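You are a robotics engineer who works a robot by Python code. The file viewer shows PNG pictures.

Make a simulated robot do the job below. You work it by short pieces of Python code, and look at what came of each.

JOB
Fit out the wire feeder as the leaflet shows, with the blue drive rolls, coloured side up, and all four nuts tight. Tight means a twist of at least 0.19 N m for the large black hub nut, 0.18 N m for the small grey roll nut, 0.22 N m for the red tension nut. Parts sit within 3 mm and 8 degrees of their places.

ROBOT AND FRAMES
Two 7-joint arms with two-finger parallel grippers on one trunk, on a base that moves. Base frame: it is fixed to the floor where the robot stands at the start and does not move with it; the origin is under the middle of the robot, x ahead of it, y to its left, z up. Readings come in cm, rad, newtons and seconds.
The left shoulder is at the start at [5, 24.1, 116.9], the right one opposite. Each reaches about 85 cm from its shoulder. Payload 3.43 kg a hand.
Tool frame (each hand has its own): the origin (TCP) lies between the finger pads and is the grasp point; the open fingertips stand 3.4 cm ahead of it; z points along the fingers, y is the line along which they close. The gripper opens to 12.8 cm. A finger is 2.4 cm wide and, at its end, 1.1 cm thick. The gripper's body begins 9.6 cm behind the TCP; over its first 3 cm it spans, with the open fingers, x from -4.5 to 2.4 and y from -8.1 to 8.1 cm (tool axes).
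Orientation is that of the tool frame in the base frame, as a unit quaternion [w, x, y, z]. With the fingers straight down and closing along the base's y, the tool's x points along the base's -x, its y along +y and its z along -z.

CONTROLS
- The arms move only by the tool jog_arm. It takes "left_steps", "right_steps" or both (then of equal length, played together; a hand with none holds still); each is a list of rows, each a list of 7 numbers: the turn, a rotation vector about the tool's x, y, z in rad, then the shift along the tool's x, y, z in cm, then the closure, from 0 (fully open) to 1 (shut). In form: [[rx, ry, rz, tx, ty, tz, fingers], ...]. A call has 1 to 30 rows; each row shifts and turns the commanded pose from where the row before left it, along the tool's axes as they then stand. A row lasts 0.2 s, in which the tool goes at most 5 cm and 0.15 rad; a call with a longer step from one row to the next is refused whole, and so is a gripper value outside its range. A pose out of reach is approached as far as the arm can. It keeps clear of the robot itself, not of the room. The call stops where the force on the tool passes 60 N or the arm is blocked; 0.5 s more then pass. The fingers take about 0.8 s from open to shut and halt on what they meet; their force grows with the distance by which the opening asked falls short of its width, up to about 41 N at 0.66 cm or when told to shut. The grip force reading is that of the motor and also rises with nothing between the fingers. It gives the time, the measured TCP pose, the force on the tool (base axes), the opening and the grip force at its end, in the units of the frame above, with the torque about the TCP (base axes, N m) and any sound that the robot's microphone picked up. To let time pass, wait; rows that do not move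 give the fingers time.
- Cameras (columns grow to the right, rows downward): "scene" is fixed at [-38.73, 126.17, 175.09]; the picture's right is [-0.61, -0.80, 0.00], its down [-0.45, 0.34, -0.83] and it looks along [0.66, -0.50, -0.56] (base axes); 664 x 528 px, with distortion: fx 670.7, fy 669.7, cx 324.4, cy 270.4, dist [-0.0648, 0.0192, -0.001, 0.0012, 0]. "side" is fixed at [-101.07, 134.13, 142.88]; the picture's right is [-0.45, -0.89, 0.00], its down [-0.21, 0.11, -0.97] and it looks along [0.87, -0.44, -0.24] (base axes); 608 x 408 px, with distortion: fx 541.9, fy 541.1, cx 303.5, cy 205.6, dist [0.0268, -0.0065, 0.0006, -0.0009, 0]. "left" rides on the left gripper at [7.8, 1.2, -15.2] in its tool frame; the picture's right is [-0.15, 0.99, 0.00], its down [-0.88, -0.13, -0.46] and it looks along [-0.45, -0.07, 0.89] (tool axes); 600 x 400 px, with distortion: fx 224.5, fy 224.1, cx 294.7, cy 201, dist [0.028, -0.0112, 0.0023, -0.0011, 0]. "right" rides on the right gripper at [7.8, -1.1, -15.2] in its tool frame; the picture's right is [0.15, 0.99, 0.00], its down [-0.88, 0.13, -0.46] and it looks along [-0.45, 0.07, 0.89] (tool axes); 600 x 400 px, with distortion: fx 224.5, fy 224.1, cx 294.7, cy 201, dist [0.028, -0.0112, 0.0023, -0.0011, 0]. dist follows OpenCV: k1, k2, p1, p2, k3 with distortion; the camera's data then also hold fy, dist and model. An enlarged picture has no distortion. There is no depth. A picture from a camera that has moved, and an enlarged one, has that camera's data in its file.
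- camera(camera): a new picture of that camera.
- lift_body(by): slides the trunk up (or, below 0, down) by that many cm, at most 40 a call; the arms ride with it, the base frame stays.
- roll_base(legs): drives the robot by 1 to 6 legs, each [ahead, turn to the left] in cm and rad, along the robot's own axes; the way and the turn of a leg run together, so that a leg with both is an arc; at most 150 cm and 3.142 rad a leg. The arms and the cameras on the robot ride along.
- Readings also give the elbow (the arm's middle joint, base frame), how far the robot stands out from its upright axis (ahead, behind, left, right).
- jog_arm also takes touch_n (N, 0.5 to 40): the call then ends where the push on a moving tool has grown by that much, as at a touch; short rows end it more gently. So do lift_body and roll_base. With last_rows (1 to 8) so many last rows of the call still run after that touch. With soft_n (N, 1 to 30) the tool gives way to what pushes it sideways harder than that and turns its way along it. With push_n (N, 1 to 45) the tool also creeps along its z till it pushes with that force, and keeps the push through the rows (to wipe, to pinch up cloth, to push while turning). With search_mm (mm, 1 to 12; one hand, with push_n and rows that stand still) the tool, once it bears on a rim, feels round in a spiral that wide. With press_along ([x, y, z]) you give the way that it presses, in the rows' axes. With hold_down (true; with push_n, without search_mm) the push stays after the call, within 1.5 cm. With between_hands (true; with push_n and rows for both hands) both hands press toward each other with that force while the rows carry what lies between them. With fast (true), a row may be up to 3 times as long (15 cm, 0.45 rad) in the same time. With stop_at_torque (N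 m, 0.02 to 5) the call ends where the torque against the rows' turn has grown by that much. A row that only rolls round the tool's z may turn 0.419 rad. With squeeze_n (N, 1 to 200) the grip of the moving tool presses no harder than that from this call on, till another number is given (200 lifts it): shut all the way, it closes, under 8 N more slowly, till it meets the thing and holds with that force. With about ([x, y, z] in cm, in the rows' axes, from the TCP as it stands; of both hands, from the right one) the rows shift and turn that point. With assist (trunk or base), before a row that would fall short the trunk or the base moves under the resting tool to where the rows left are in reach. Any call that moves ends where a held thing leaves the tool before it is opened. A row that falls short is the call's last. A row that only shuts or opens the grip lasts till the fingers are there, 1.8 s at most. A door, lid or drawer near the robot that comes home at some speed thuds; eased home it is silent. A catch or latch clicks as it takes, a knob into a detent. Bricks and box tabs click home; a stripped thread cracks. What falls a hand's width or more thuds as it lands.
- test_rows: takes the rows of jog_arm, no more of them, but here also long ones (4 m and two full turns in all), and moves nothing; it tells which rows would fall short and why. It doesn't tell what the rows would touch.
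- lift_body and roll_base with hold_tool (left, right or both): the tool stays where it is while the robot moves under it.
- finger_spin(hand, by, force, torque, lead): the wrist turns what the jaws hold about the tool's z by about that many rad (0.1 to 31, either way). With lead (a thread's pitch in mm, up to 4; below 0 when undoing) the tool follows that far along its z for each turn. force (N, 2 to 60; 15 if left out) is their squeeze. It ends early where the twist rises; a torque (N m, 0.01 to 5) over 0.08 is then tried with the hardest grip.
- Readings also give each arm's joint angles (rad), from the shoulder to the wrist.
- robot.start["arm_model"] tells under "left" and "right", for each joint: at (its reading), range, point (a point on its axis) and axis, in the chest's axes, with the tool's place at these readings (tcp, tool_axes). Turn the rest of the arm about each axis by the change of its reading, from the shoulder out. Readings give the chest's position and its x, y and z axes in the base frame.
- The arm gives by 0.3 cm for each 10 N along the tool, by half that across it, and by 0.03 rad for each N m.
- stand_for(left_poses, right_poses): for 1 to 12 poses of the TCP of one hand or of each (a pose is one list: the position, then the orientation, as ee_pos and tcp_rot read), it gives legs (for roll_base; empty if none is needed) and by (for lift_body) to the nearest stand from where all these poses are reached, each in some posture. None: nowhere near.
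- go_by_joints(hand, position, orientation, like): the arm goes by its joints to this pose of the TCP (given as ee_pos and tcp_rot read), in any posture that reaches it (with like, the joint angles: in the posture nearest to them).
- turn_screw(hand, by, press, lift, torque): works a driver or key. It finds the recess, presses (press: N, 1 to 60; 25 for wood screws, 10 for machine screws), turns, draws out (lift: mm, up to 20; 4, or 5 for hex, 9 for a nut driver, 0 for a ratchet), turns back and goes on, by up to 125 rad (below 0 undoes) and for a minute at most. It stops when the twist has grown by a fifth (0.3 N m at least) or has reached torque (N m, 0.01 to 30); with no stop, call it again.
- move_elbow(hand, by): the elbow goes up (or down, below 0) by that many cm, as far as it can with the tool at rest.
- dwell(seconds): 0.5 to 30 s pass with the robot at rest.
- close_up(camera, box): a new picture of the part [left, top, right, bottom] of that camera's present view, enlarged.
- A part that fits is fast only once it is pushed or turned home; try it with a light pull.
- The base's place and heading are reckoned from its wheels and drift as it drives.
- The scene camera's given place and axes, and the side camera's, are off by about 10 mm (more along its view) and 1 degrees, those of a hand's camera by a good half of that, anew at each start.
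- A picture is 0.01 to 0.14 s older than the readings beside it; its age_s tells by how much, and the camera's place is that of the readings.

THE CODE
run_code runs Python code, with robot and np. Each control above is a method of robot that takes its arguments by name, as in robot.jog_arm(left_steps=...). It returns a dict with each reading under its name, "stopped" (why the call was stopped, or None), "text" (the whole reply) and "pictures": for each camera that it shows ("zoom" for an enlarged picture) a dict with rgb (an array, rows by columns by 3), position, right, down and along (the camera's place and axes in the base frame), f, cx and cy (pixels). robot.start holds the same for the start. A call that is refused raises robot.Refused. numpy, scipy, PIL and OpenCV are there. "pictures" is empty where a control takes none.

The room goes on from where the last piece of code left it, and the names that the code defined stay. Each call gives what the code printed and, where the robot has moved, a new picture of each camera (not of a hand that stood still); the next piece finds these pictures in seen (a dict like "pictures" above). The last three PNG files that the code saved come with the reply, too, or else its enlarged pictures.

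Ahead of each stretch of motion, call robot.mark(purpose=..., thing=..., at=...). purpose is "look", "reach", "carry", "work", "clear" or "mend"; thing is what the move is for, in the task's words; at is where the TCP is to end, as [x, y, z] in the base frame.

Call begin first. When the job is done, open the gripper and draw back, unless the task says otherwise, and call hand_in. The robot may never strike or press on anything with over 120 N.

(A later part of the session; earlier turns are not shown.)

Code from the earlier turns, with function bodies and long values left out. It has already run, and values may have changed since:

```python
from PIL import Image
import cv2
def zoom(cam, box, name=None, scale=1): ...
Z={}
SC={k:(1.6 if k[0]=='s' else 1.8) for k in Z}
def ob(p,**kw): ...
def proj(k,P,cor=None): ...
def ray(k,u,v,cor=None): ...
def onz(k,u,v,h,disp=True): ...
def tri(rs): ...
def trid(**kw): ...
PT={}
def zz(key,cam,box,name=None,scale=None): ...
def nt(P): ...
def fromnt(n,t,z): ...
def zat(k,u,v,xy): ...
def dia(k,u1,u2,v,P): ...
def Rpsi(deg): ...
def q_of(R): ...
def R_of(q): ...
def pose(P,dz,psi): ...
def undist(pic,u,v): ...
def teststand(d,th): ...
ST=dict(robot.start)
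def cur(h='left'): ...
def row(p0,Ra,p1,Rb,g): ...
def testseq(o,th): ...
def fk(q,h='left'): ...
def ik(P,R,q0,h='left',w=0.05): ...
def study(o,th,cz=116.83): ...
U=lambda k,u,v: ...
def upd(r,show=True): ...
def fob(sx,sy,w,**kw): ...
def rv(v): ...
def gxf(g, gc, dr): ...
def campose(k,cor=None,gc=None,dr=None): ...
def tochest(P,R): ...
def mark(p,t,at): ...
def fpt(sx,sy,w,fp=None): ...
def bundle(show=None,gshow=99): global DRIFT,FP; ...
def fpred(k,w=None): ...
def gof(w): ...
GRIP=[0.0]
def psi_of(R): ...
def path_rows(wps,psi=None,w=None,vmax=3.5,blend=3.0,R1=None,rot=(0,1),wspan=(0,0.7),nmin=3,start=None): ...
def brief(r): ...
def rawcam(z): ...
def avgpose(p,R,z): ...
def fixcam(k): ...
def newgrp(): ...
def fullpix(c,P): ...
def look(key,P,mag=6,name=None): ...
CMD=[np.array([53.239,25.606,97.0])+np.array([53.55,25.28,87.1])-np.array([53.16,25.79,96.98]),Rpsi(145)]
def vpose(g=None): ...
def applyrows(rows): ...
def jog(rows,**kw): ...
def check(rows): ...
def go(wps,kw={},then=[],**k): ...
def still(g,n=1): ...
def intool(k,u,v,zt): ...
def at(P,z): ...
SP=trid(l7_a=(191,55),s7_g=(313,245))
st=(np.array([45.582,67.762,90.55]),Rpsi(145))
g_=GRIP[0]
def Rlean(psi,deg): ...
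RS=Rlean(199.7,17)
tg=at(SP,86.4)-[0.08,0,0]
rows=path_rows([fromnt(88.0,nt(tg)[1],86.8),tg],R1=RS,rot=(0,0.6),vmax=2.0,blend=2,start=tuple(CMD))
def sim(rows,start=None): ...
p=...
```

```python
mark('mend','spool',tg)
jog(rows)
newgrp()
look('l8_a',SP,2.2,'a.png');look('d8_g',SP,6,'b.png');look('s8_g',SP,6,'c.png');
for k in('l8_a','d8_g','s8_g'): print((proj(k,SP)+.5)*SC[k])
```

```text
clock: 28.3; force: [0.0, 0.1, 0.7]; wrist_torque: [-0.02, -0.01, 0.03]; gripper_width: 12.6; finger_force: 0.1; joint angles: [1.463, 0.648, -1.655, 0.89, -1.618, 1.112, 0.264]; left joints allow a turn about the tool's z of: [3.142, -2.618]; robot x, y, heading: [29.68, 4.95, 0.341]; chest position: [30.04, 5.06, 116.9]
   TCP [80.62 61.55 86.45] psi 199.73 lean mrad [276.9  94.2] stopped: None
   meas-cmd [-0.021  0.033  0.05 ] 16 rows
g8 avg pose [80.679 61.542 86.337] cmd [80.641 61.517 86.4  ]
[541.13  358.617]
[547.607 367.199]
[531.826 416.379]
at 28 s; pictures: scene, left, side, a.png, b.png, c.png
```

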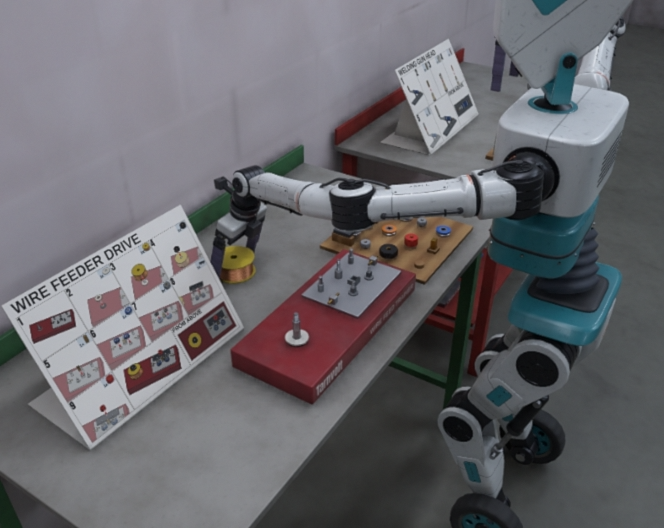

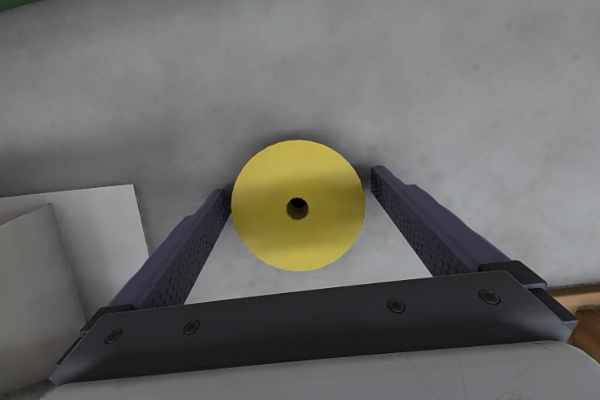

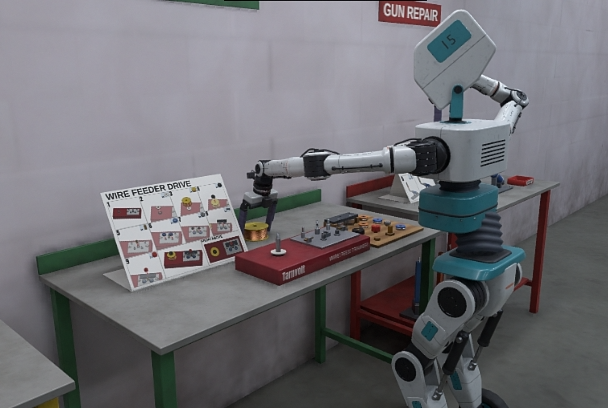

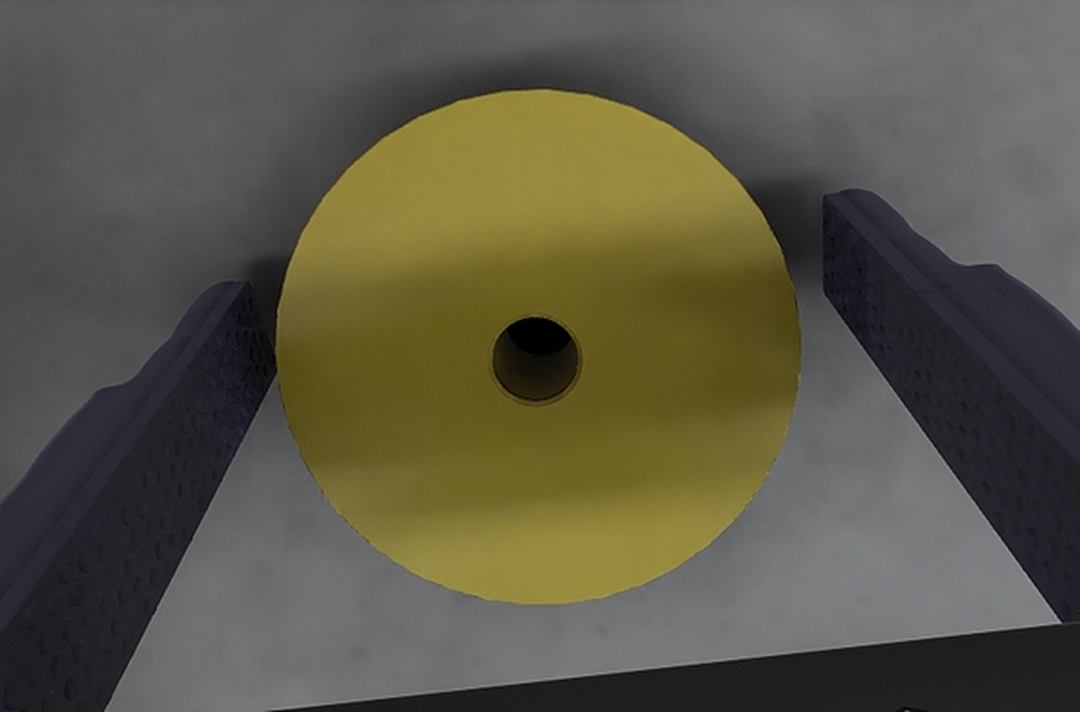

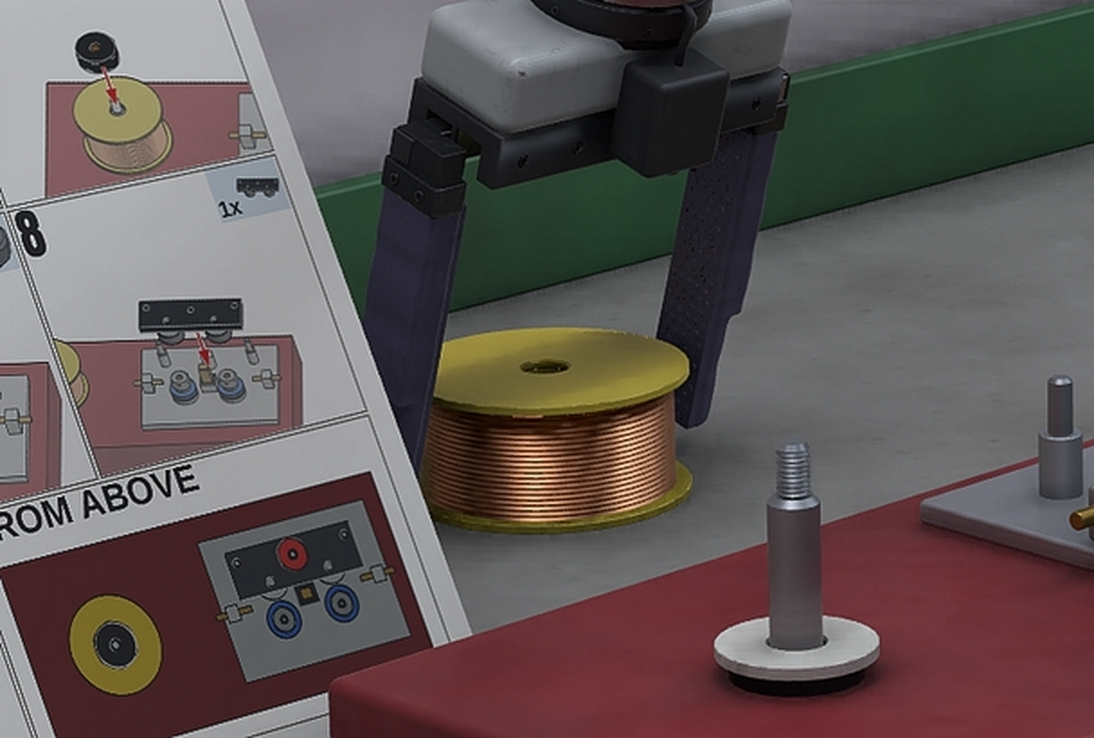

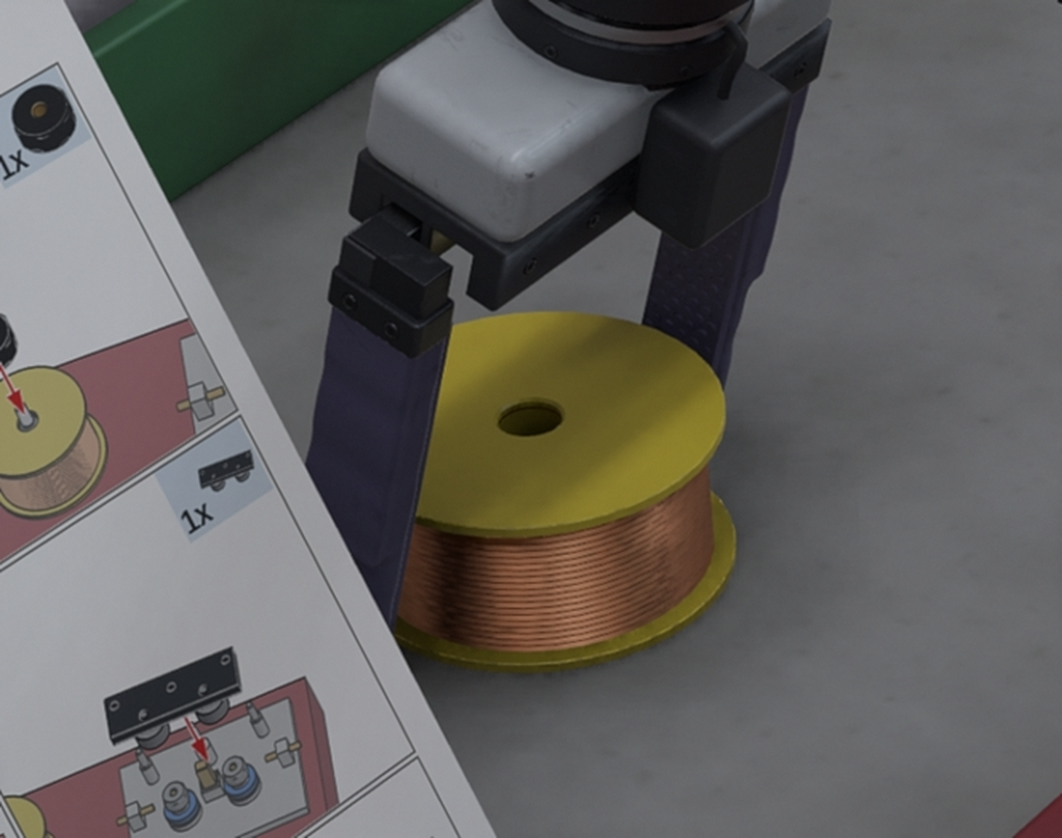

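```python
mark('reach','spool',CMD[0])
r=jog(still(1),squeeze_n=200)
assert 9<r['left_gripper_width']<10.3
tg=at(PT['hub'],99.3)-[0.08,0.12,0]
mark('carry','spool',at(PT['hub'],92.3))
go([at(CMD[0],93),fromnt(82,36,100.5),at(tg,100.5),tg],vmax=3.5,blend=4)
newgrp();p,R=vpose()
look('l9_a',p,2.5,'a.png');look('d9_g',p-[0,0,4],6,'b.png');look('s9_g',p-[0,0,4],6,'c.png');
for k in('l9_a','d9_g','s9_g'): print((proj(k,PT['hub'])+.5)*SC[k])
```

```text
clock: 29.8; force: [0.2, 0.3, -0.3]; mean force: [0.12, 0.37, -0.01]; wrist_torque: [0.01, -0.04, -0.02]; gripper_width: 9.88; finger_force: 41.5; joint angles: [1.463, 0.648, -1.655, 0.89, -1.618, 1.112, 0.264]; left joints allow a turn about the tool's z of: [3.142, -2.618]; robot x, y, heading: [29.69, 4.95, 0.341]; chest position: [30.04, 5.06, 116.9]
   TCP [80.61 61.57 86.44] psi 199.71 lean mrad [276.5  96.2] stopped: None
   meas-cmd [-0.031  0.053  0.04 ] 1 rows
clock: 33.7; force: [-0.3, 0.0, -5.2]; wrist_torque: [0.0, 0.01, -0.01]; gripper_width: 9.88; finger_force: 41.4; joint angles: [1.836, 1.813, -1.623, 1.909, -1.587, 1.491, 0.093]; left joints allow a turn about the tool's z of: [2.967, -2.793]; robot x, y, heading: [29.69, 4.95, 0.341]; chest position: [30.05, 5.11, 116.87]
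   TCP [45.63 67.91 99.14] psi 199.57 lean mrad [276.4  95.8] stopped: None
   meas-cmd [-0.017  0.168 -0.16 ] 17 rows
g9 avg pose [45.707 67.836 99.157] cmd [45.647 67.742 99.3  ]
[547.485 309.715]
[550.626 410.868]
[531.123 461.911]
at 34 s; pictures: scene, left, side, a.png, b.png, c.png
```

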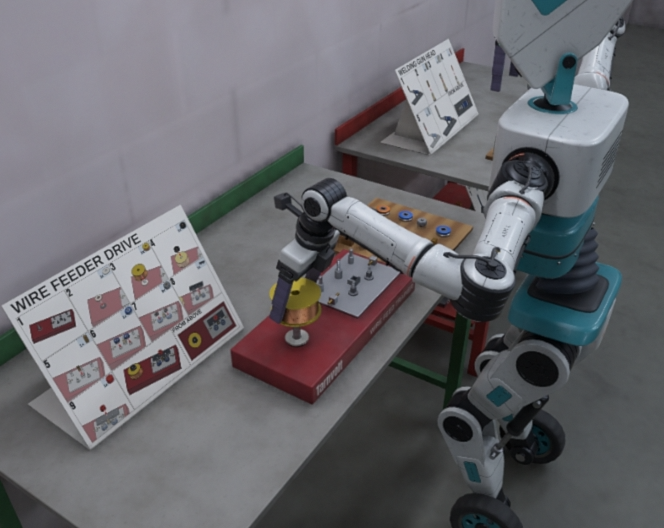

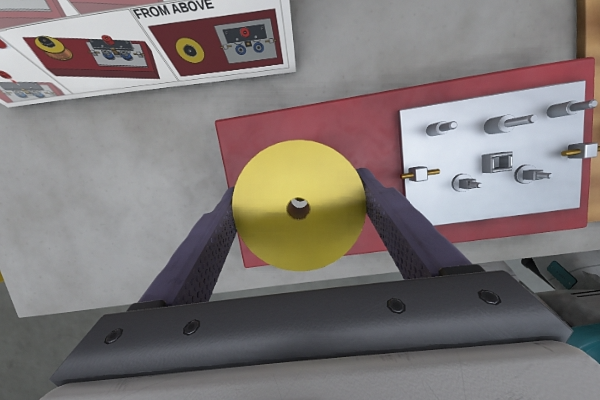

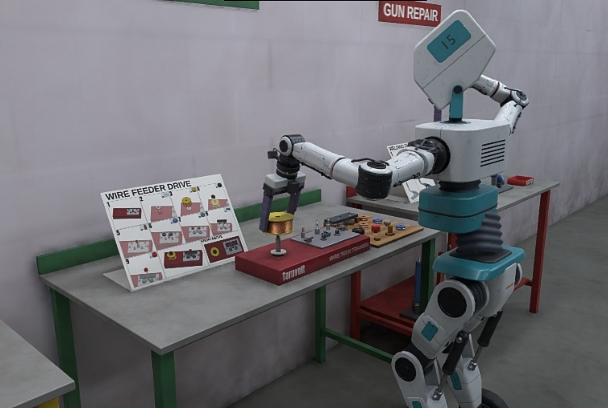

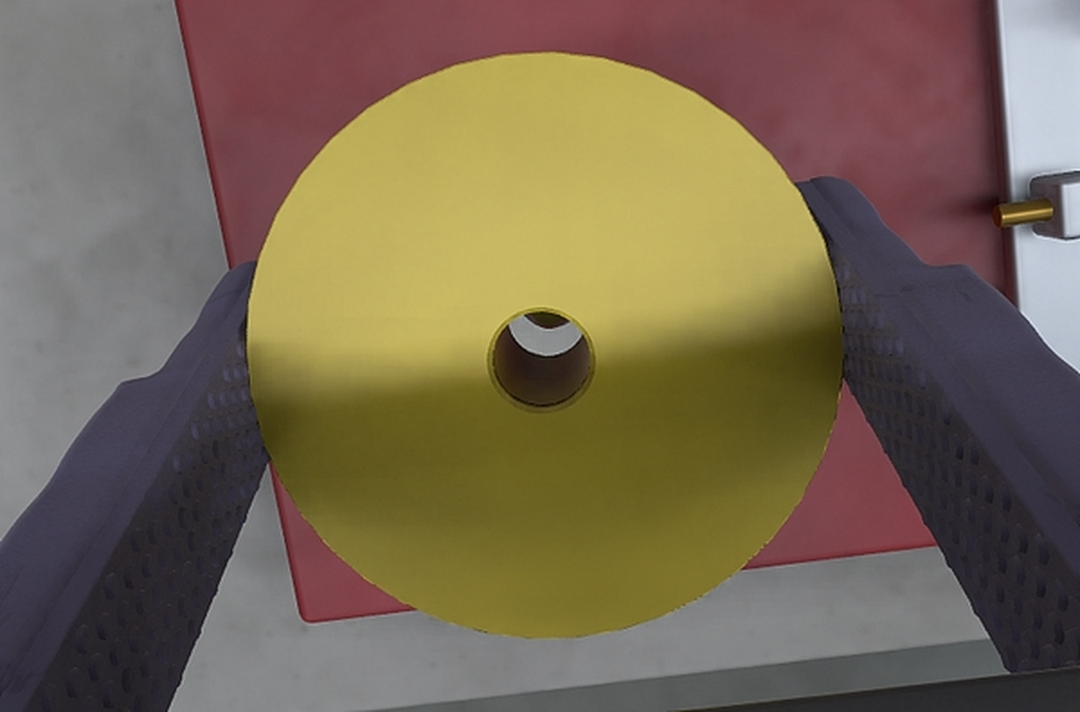

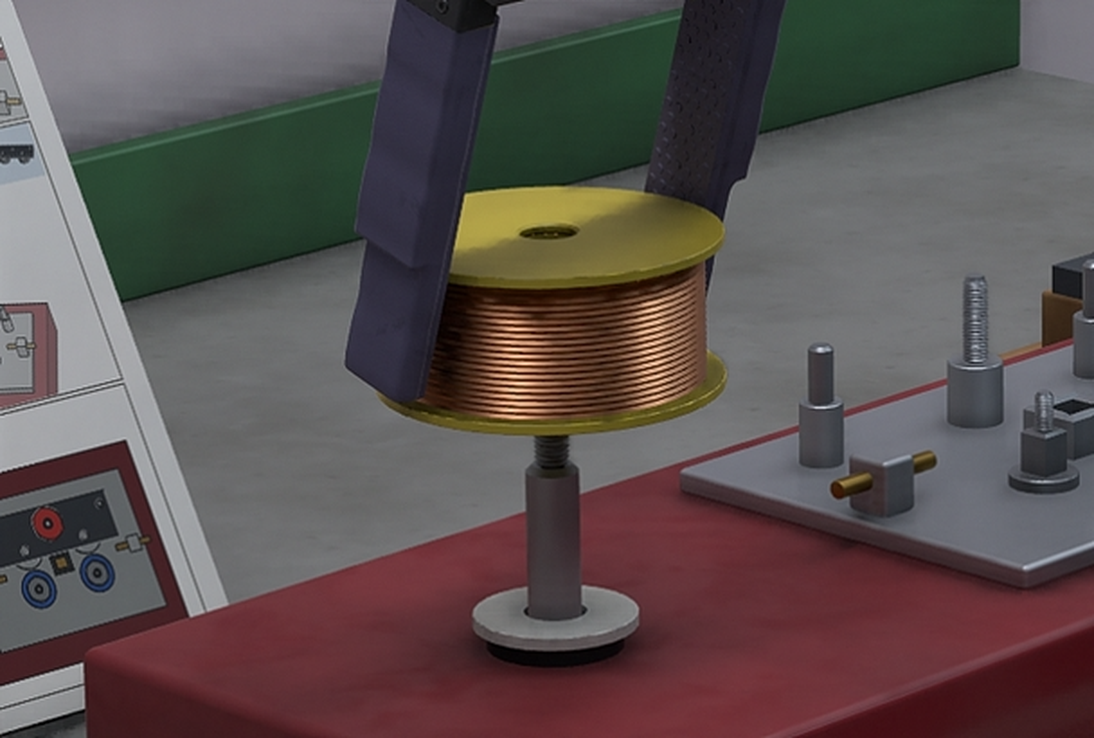

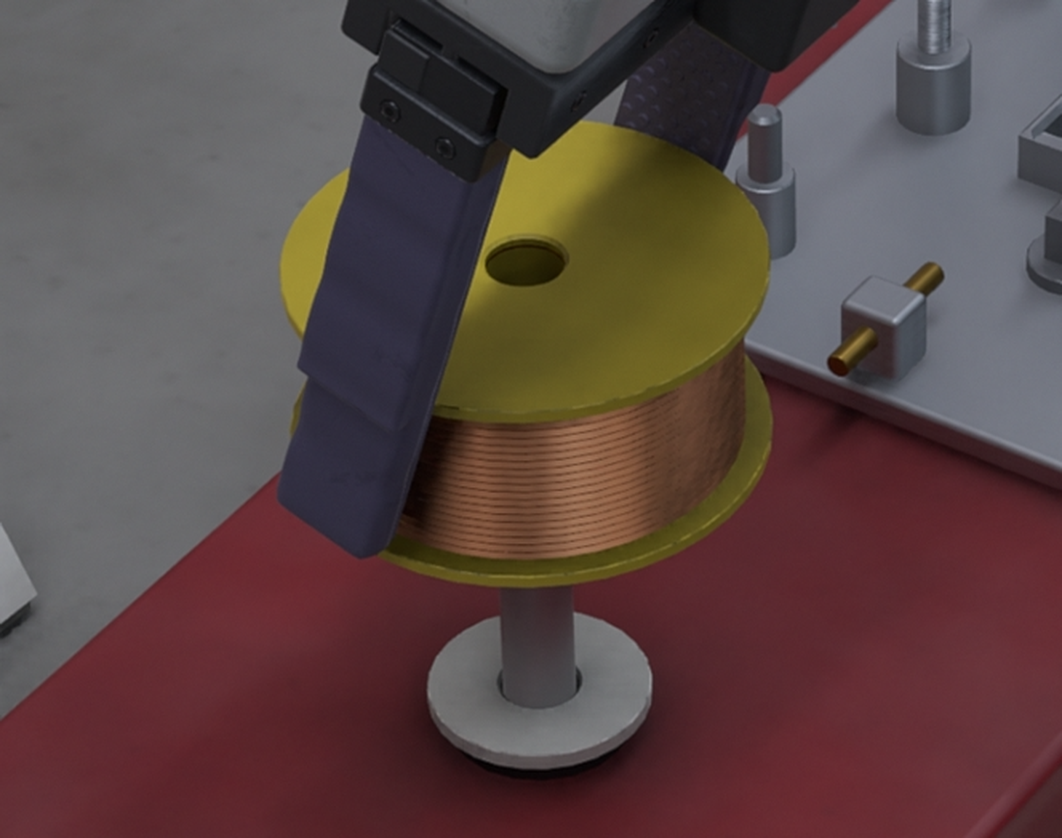

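```python
look('l9_p',(PT['shL']+PT['postR'])/2,2.9,'a.png')
for n in ['shL','shR','postL','postM','postR']: print(n,(proj('l9_p',PT[n])+.5)*1.8)
W=trid(l9_a=(541,360),s9_g=(527,261),d9_g=(549,232)); print(W,PT['hub']-W)
print('bottom hole',onz('l9_a',546,316,W[2]-4.45),'tip',onz('l9_a',547,306,PT['hub'][2]-0.15))
```

```text
shL [447.736 556.182]
shR [803.58  505.988]
postL [313.728 248.945]
postM [717.411 216.443]
postR [1034.017  135.141]
[45.704 67.824 99.236] [ 0.024  0.038 -5.262]
bottom hole [45.722 67.874 94.786] tip [45.782 67.887 93.824]
at 34 s; pictures: a.png
```

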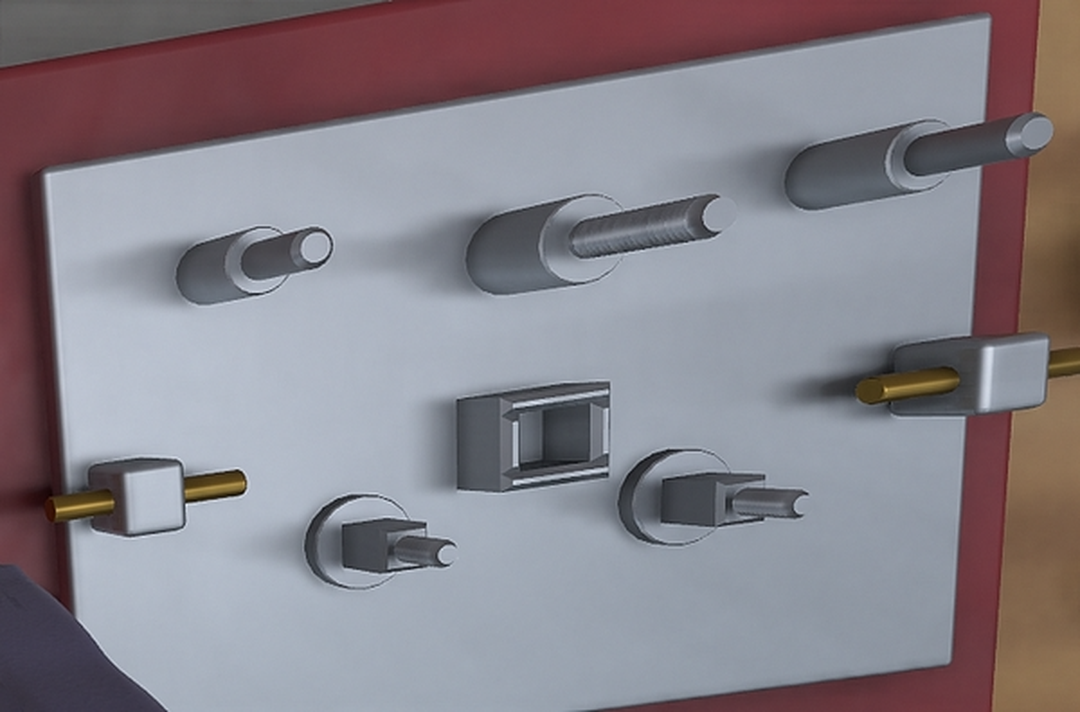

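```python
ob('shL',l9_p=(448,553.5));ob('shR',l9_p=(804,503));ob('postL',l9_p=(315,247));ob('postM',l9_p=(718.5,214));ob('postR',l9_p=(1036,132.5))
a=CMD[0]+[0.04,0.02,-0.8]
go([a,at(a,92.15)],vmax=0.8,blend=0.3,kw=dict(touch_n=7))
newgrp();p,R=vpose()
look('l10_a',p,2.5,'a.png');look('d10_g',p-[0,0,2],6,'b.png');look('s10_g',p-[0,0,2],6,'c.png');
```

```text
clock: 37.5; force: [-0.8, -1.3, -6.8]; wrist_torque: [0.01, 0.01, 0.0]; gripper_width: 9.88; finger_force: 41.4; joint angles: [1.723, 1.829, -1.752, 1.918, -1.642, 1.255, 0.094]; left joints allow a turn about the tool's z of: [2.967, -2.793]; robot x, y, heading: [29.69, 4.95, 0.341]; chest position: [30.04, 5.09, 116.87]; stopped in row 12 (left hand): the force on the tool changed by as much as was asked; the commanded pose now lies on the row's line, as far along as the tool got
   TCP [45.78 67.91 92.27] psi 199.73 lean mrad [278.8  94.5] stopped: stopped in row 12 (left hand): the force on the tool changed by as much as was asked; the commanded pose now lies on the row's line, as far along as the tool got
   meas-cmd [0.093 0.148 0.12 ] 12 rows
g10 avg pose [45.769 67.771 92.299] cmd [45.687 67.762 92.15 ]
at 38 s; pictures: scene, left, side, a.png, b.png, c.png
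```

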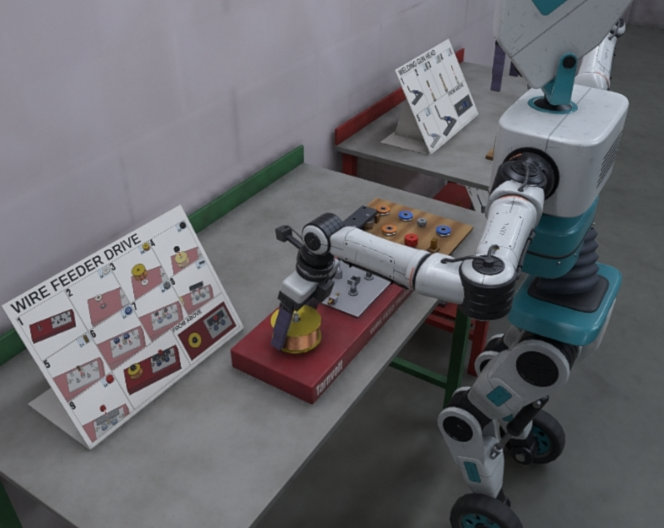

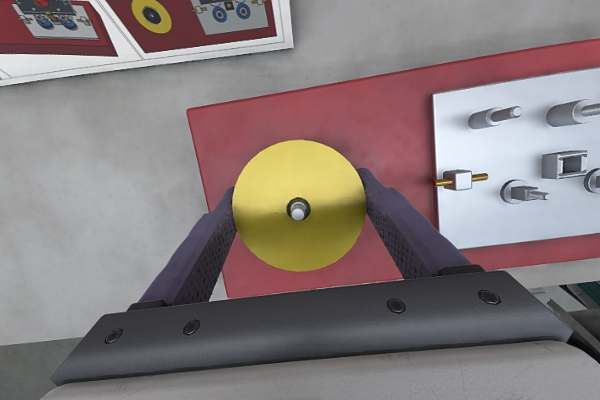

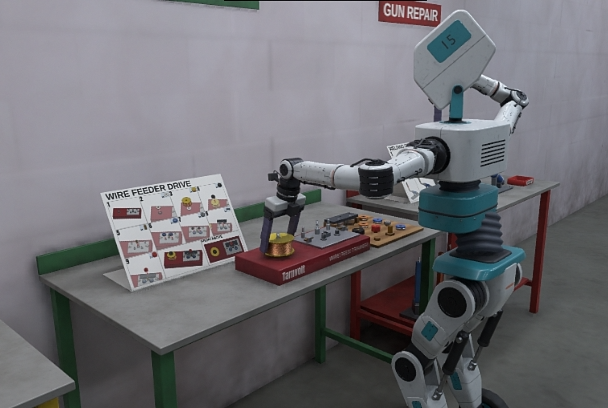

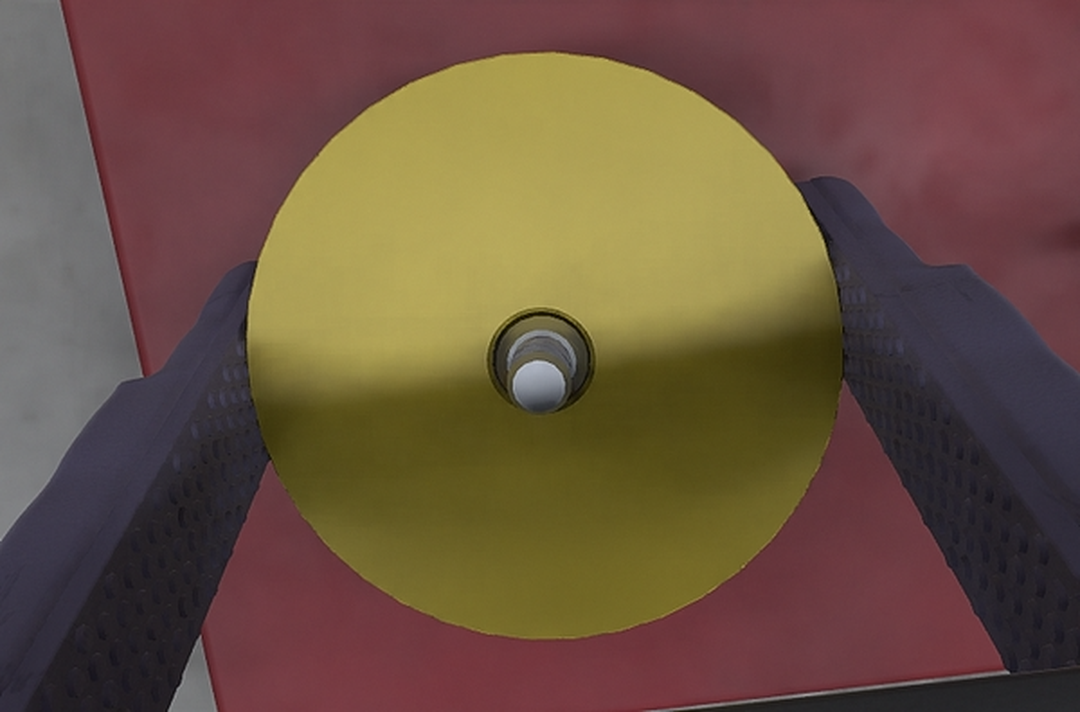

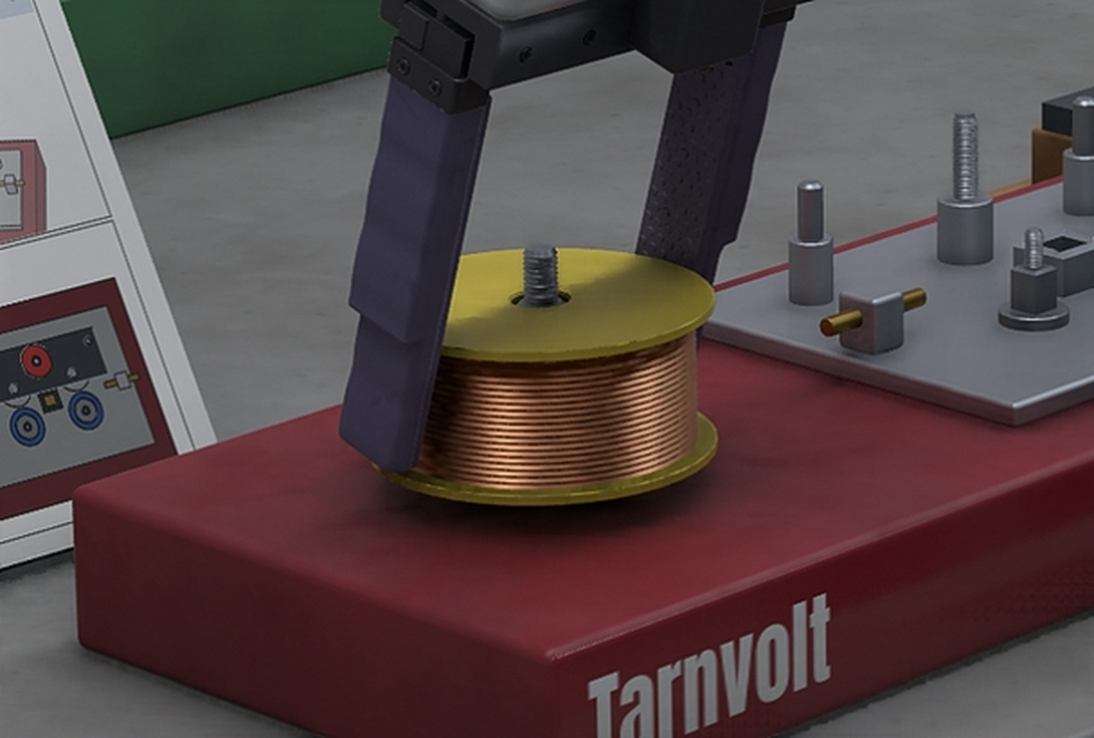

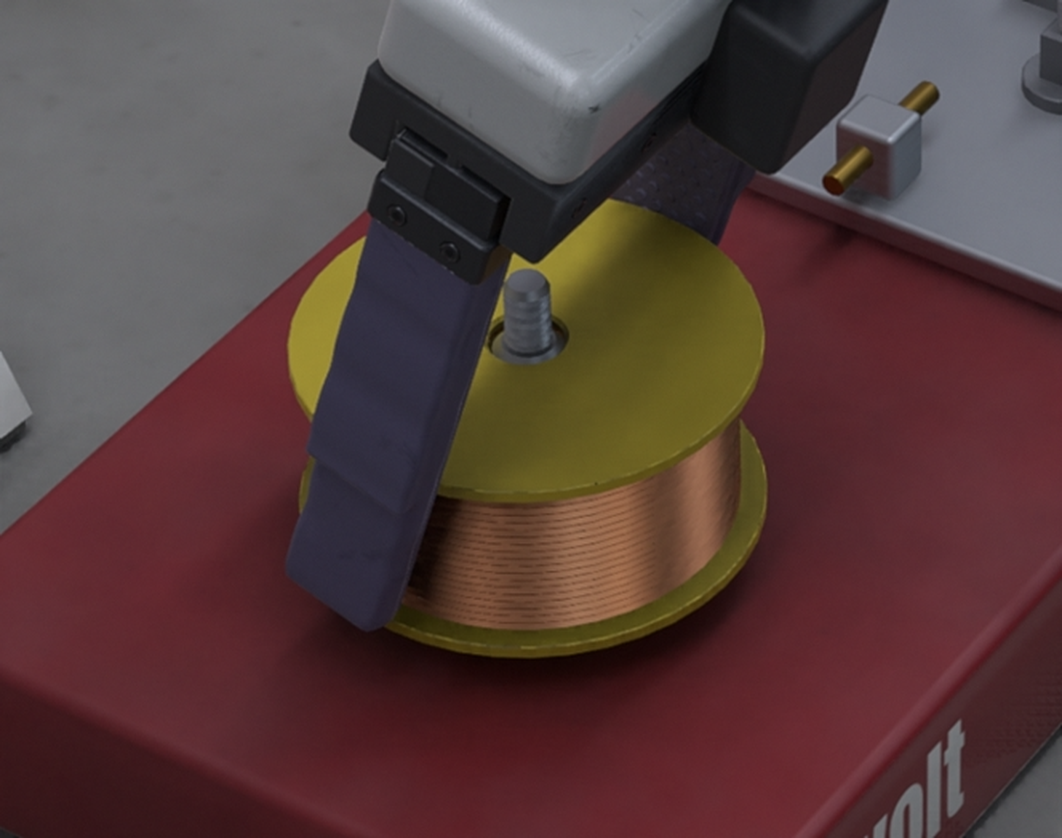

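```python
ob('hub',l10_a=(539,386))
def rect(k,P,half=3.0,px=360):
    s=np.linspace(-half,half,px); X,Y=np.meshgrid(s,-s)   # picture right = base x, up = base y
    uv=proj(k,np.stack([P[0]+X,P[1]+Y,P[2]+0*X],-1)).astype(np.float32)
    im=cv2.remap(Z[k]['rgb'],uv[...,0],uv[...,1],cv2.INTER_CUBIC)
    im=(255*(im/255.)**0.7).astype(np.uint8); c=(px-1)/2
    cv2.drawMarker(im,(int(round(c)),int(round(c))),(0,255,0),cv2.MARKER_CROSS,12,1); return im
def mont(ims,name,cols=3):
    while len(ims)%cols: ims=ims+[ims[0]*0]
    Image.fromarray(np.vstack([np.hstack(ims[i:i+cols]) for i in range(0,len(ims),cols)])).save(name)
mont([rect('l2_a',PT['black']),rect('l1_tray',PT['black']),rect('l3_b',PT['red'],2.2),rect('l2_a',PT['grey2'],2),rect('l1_tray',PT['grey2'],2),rect('l1_tray',PT['grey1'],2)],'a.png')
def edgez(k,u,v,P,r):
    c=campose(k)[0]; d=(c-P)*[1,1,0]; d/=np.linalg.norm(d); return zat(k,u,v,P+d*r)
print('black bottom',edgez('s_tray1',178,663,PT['black'],2.3),'red',edgez('s_tray1',394,549,PT['red'],1.62),'grey',edgez('s_tray1',497,351,PT['grey1'],1.3),'blue',edgez('s_tray1',703,455,PT['blue1'],1.9),PT['trayNR'][2])
print({n:PT[n][2].round(2) for n in['black','red','grey1','blue1','brass']})
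look('d10_t',PT['red'],6,'b.png');
```

```text
black bottom 83.71704437145056 red 83.65481031725656 grey 83.71907410125169 blue 83.21988767417821 83.06100092742861
{'black': np.float64(85.31), 'red': np.float64(85.74), 'grey1': np.float64(84.93), 'blue1': np.float64(84.54), 'brass': np.float64(86.7)}
at 38 s; pictures: a.png, b.png
```

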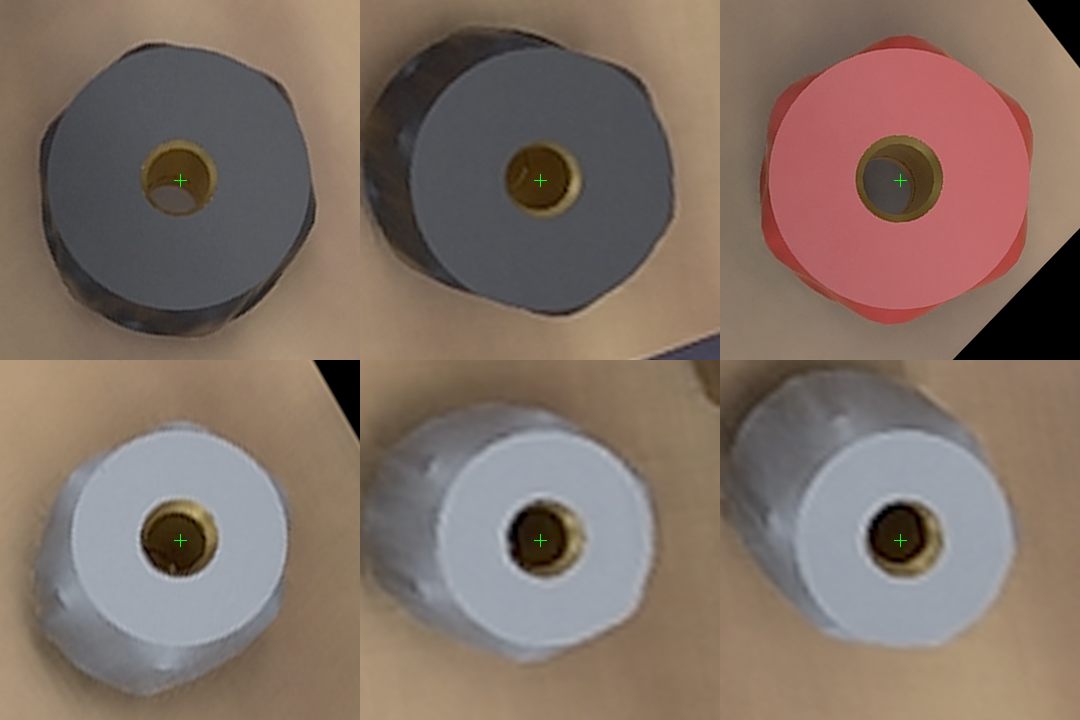

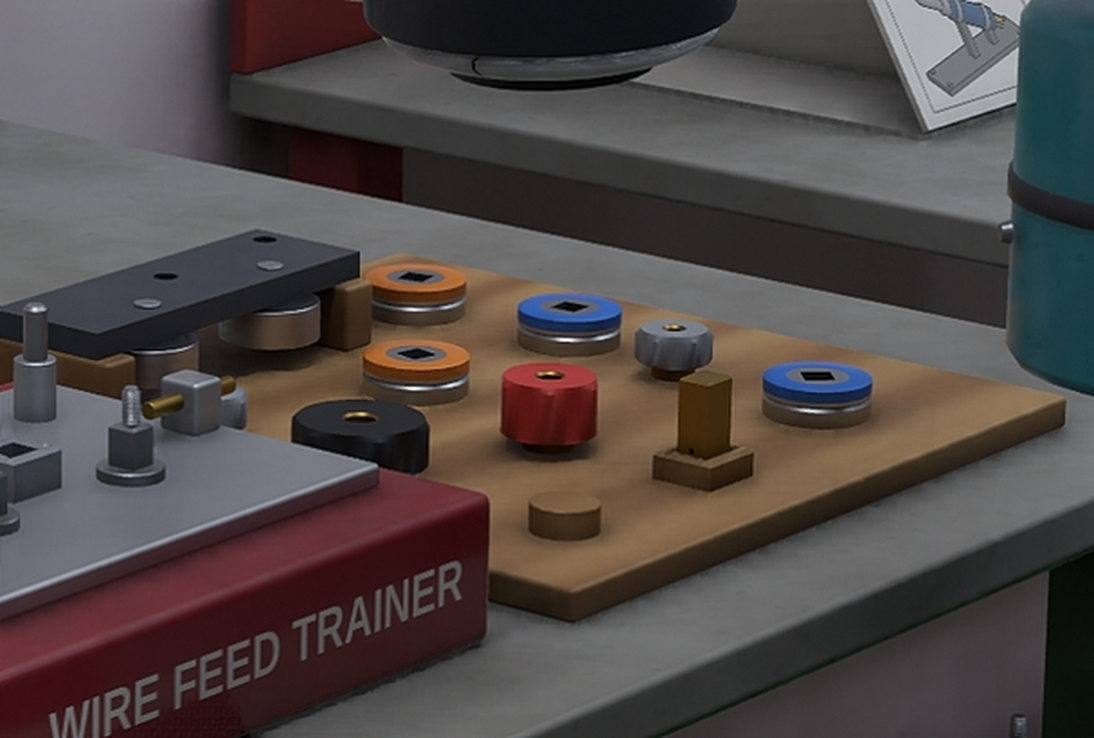

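```python
CMD[0][2]=92.33
mark('clear','spool',at(CMD[0],99))
jog(still(gof(11.4),1))
print(cur()[0])
tg=at(PT['black'],90.3)-[0.08,0,0]
mark('reach','black hub nut',at(PT['black'],87.4))
go([at(CMD[0],100.5),at(tg,99.5),tg],psi=164,w=6.0,wspan=(0.2,0.8),rot=(0.12,0.8),vmax=4.5,blend=2.5)
newgrp()
look('l11_a',PT['black'],3,'a.png');look('s11_g',PT['black'],6,'b.png')
for k in('l11_a','s11_g'): print((proj(k,PT['black'])+.5)*SC[k])
fpred('s11_g')
```

```text
clock: 38.3; force: [0.5, -0.4, 0.0]; mean force: [-1.11, -0.55, -2.2]; wrist_torque: [0.02, -0.01, -0.01]; gripper_width: 11.37; finger_force: 0.1; joint angles: [1.721, 1.829, -1.752, 1.916, -1.642, 1.253, 0.093]; left joints allow a turn about the tool's z of: [2.967, -2.793]; robot x, y, heading: [29.69, 4.95, 0.341]; chest position: [30.04, 5.06, 116.88]
   TCP [45.82 67.94 92.31] psi 199.59 lean mrad [276.8  93.8] stopped: None
   meas-cmd [ 0.133  0.178 -0.02 ] 1 rows
[45.82 67.94 92.31]
clock: 42.2; force: [0.4, 0.5, -0.5]; wrist_torque: [0.0, 0.0, 0.04]; gripper_width: 6.05; finger_force: 0.0; joint angles: [1.593, 0.62, -1.709, 2.054, -1.613, 1.452, 0.806]; left joints allow a turn about the tool's z of: [3.665, -2.094]; robot x, y, heading: [29.69, 4.95, 0.341]; chest position: [30.04, 4.97, 117.22]
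   TCP [61.34 28.27 90.3 ] psi 163.79 lean mrad [ 0. -0.] stopped: None
   meas-cmd [-0.05  -0.086  0.   ] 18 rows
g11 avg pose [61.321 28.292 90.359] cmd [61.39  28.356 90.3  ]
[542.454 358.526]
[532.194 423.081]
s11_g 1 1 [627. 326.]
s11_g 1 -1 [414. 374.]
s11_g -1 1 [668. 371.]
s11_g -1 -1 [453. 419.]
at 42 s; pictures: scene, left, side, a.png, b.png
```

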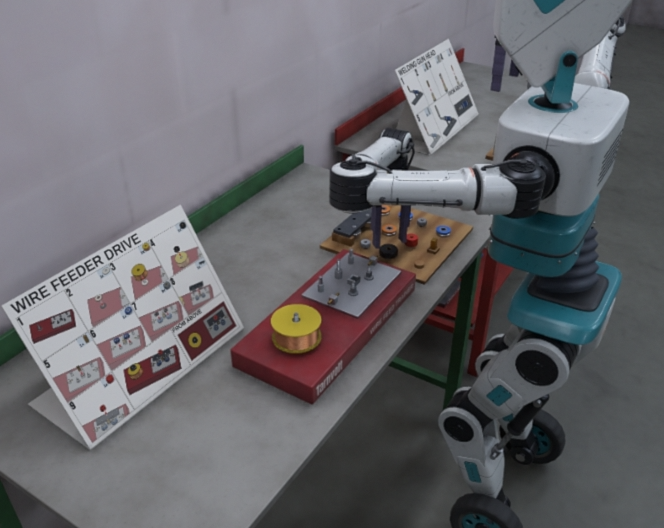

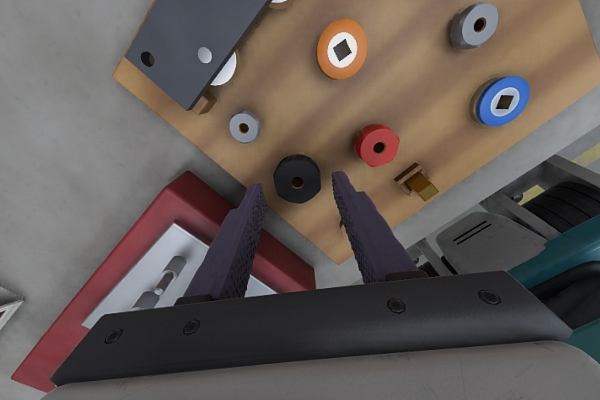

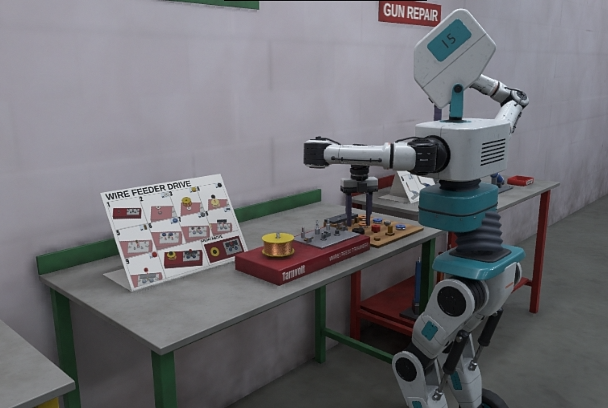

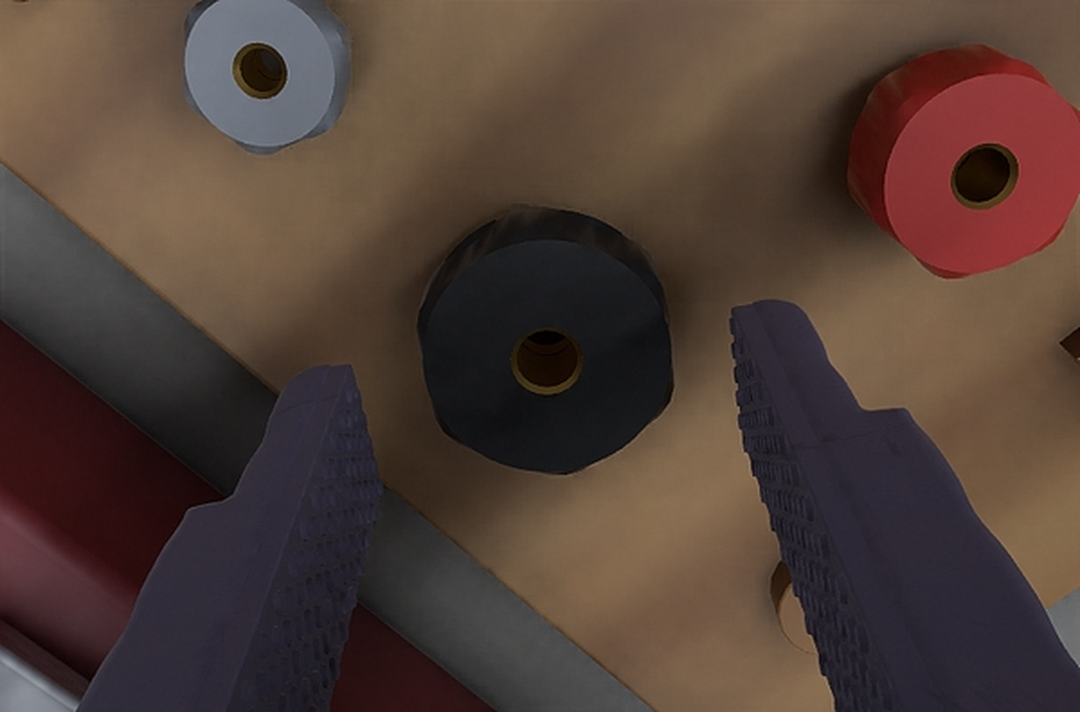

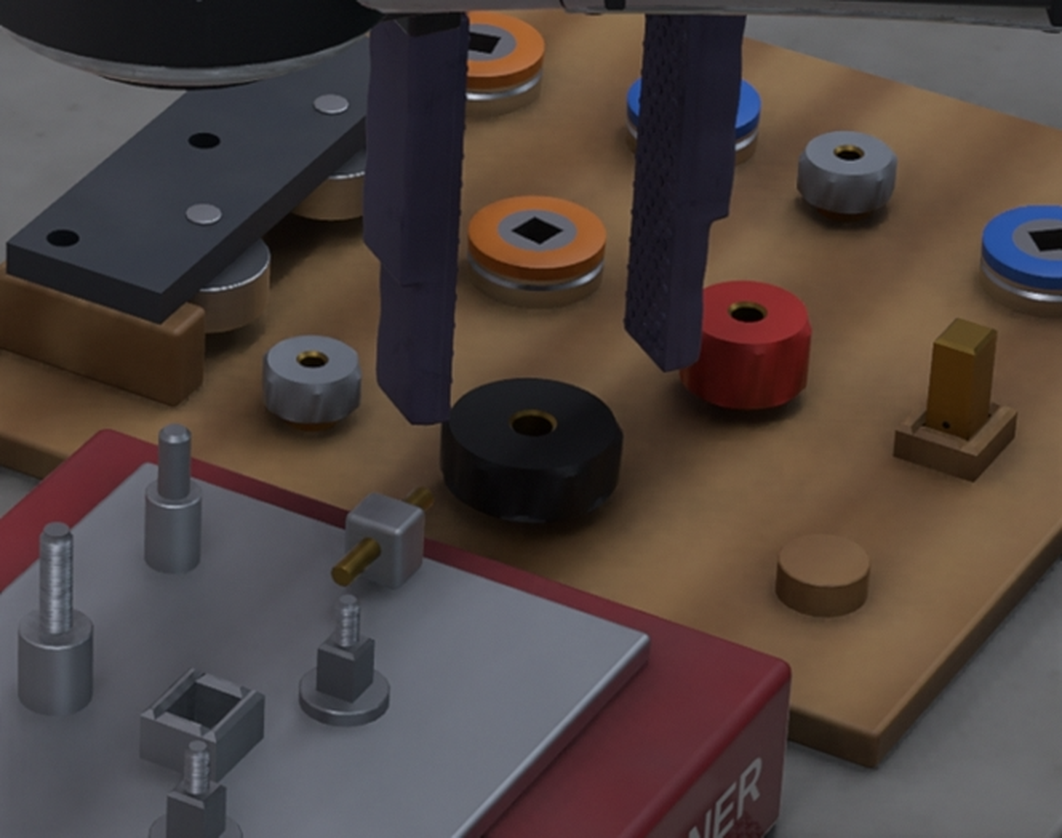

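```python
ob('black',l11_a=(547,361.5));ob('grey2',l11_a=(260,71));ob('red',l11_a=(985,176))
fob(1,1,6.05,s11_g=(625,328),l11_a=(733,308));fob(-1,1,6.05,s11_g=(667,371));fob(-1,-1,6.05,s11_g=(450,421));fob(1,-1,6.05,l11_a=(351,365))
look('l11_b',(PT['blue1']+PT['grey1'])/2,2.9,'a.png');look('l11_c',(PT['barL']+PT['rivL'])/2,3.2,'b.png')
for k,n in(('l11_b','blue1'),('l11_b','grey1'),('l11_c','barL'),('l11_c','rivL')): print(n,(proj(k,PT[n])+.5)*SC[k])
```

```text
blue1 [577.235 532.962]
grey1 [455.082 149.657]
barL [380.849 336.473]
rivL [700.635 311.625]
at 42 s; pictures: a.png, b.png
```

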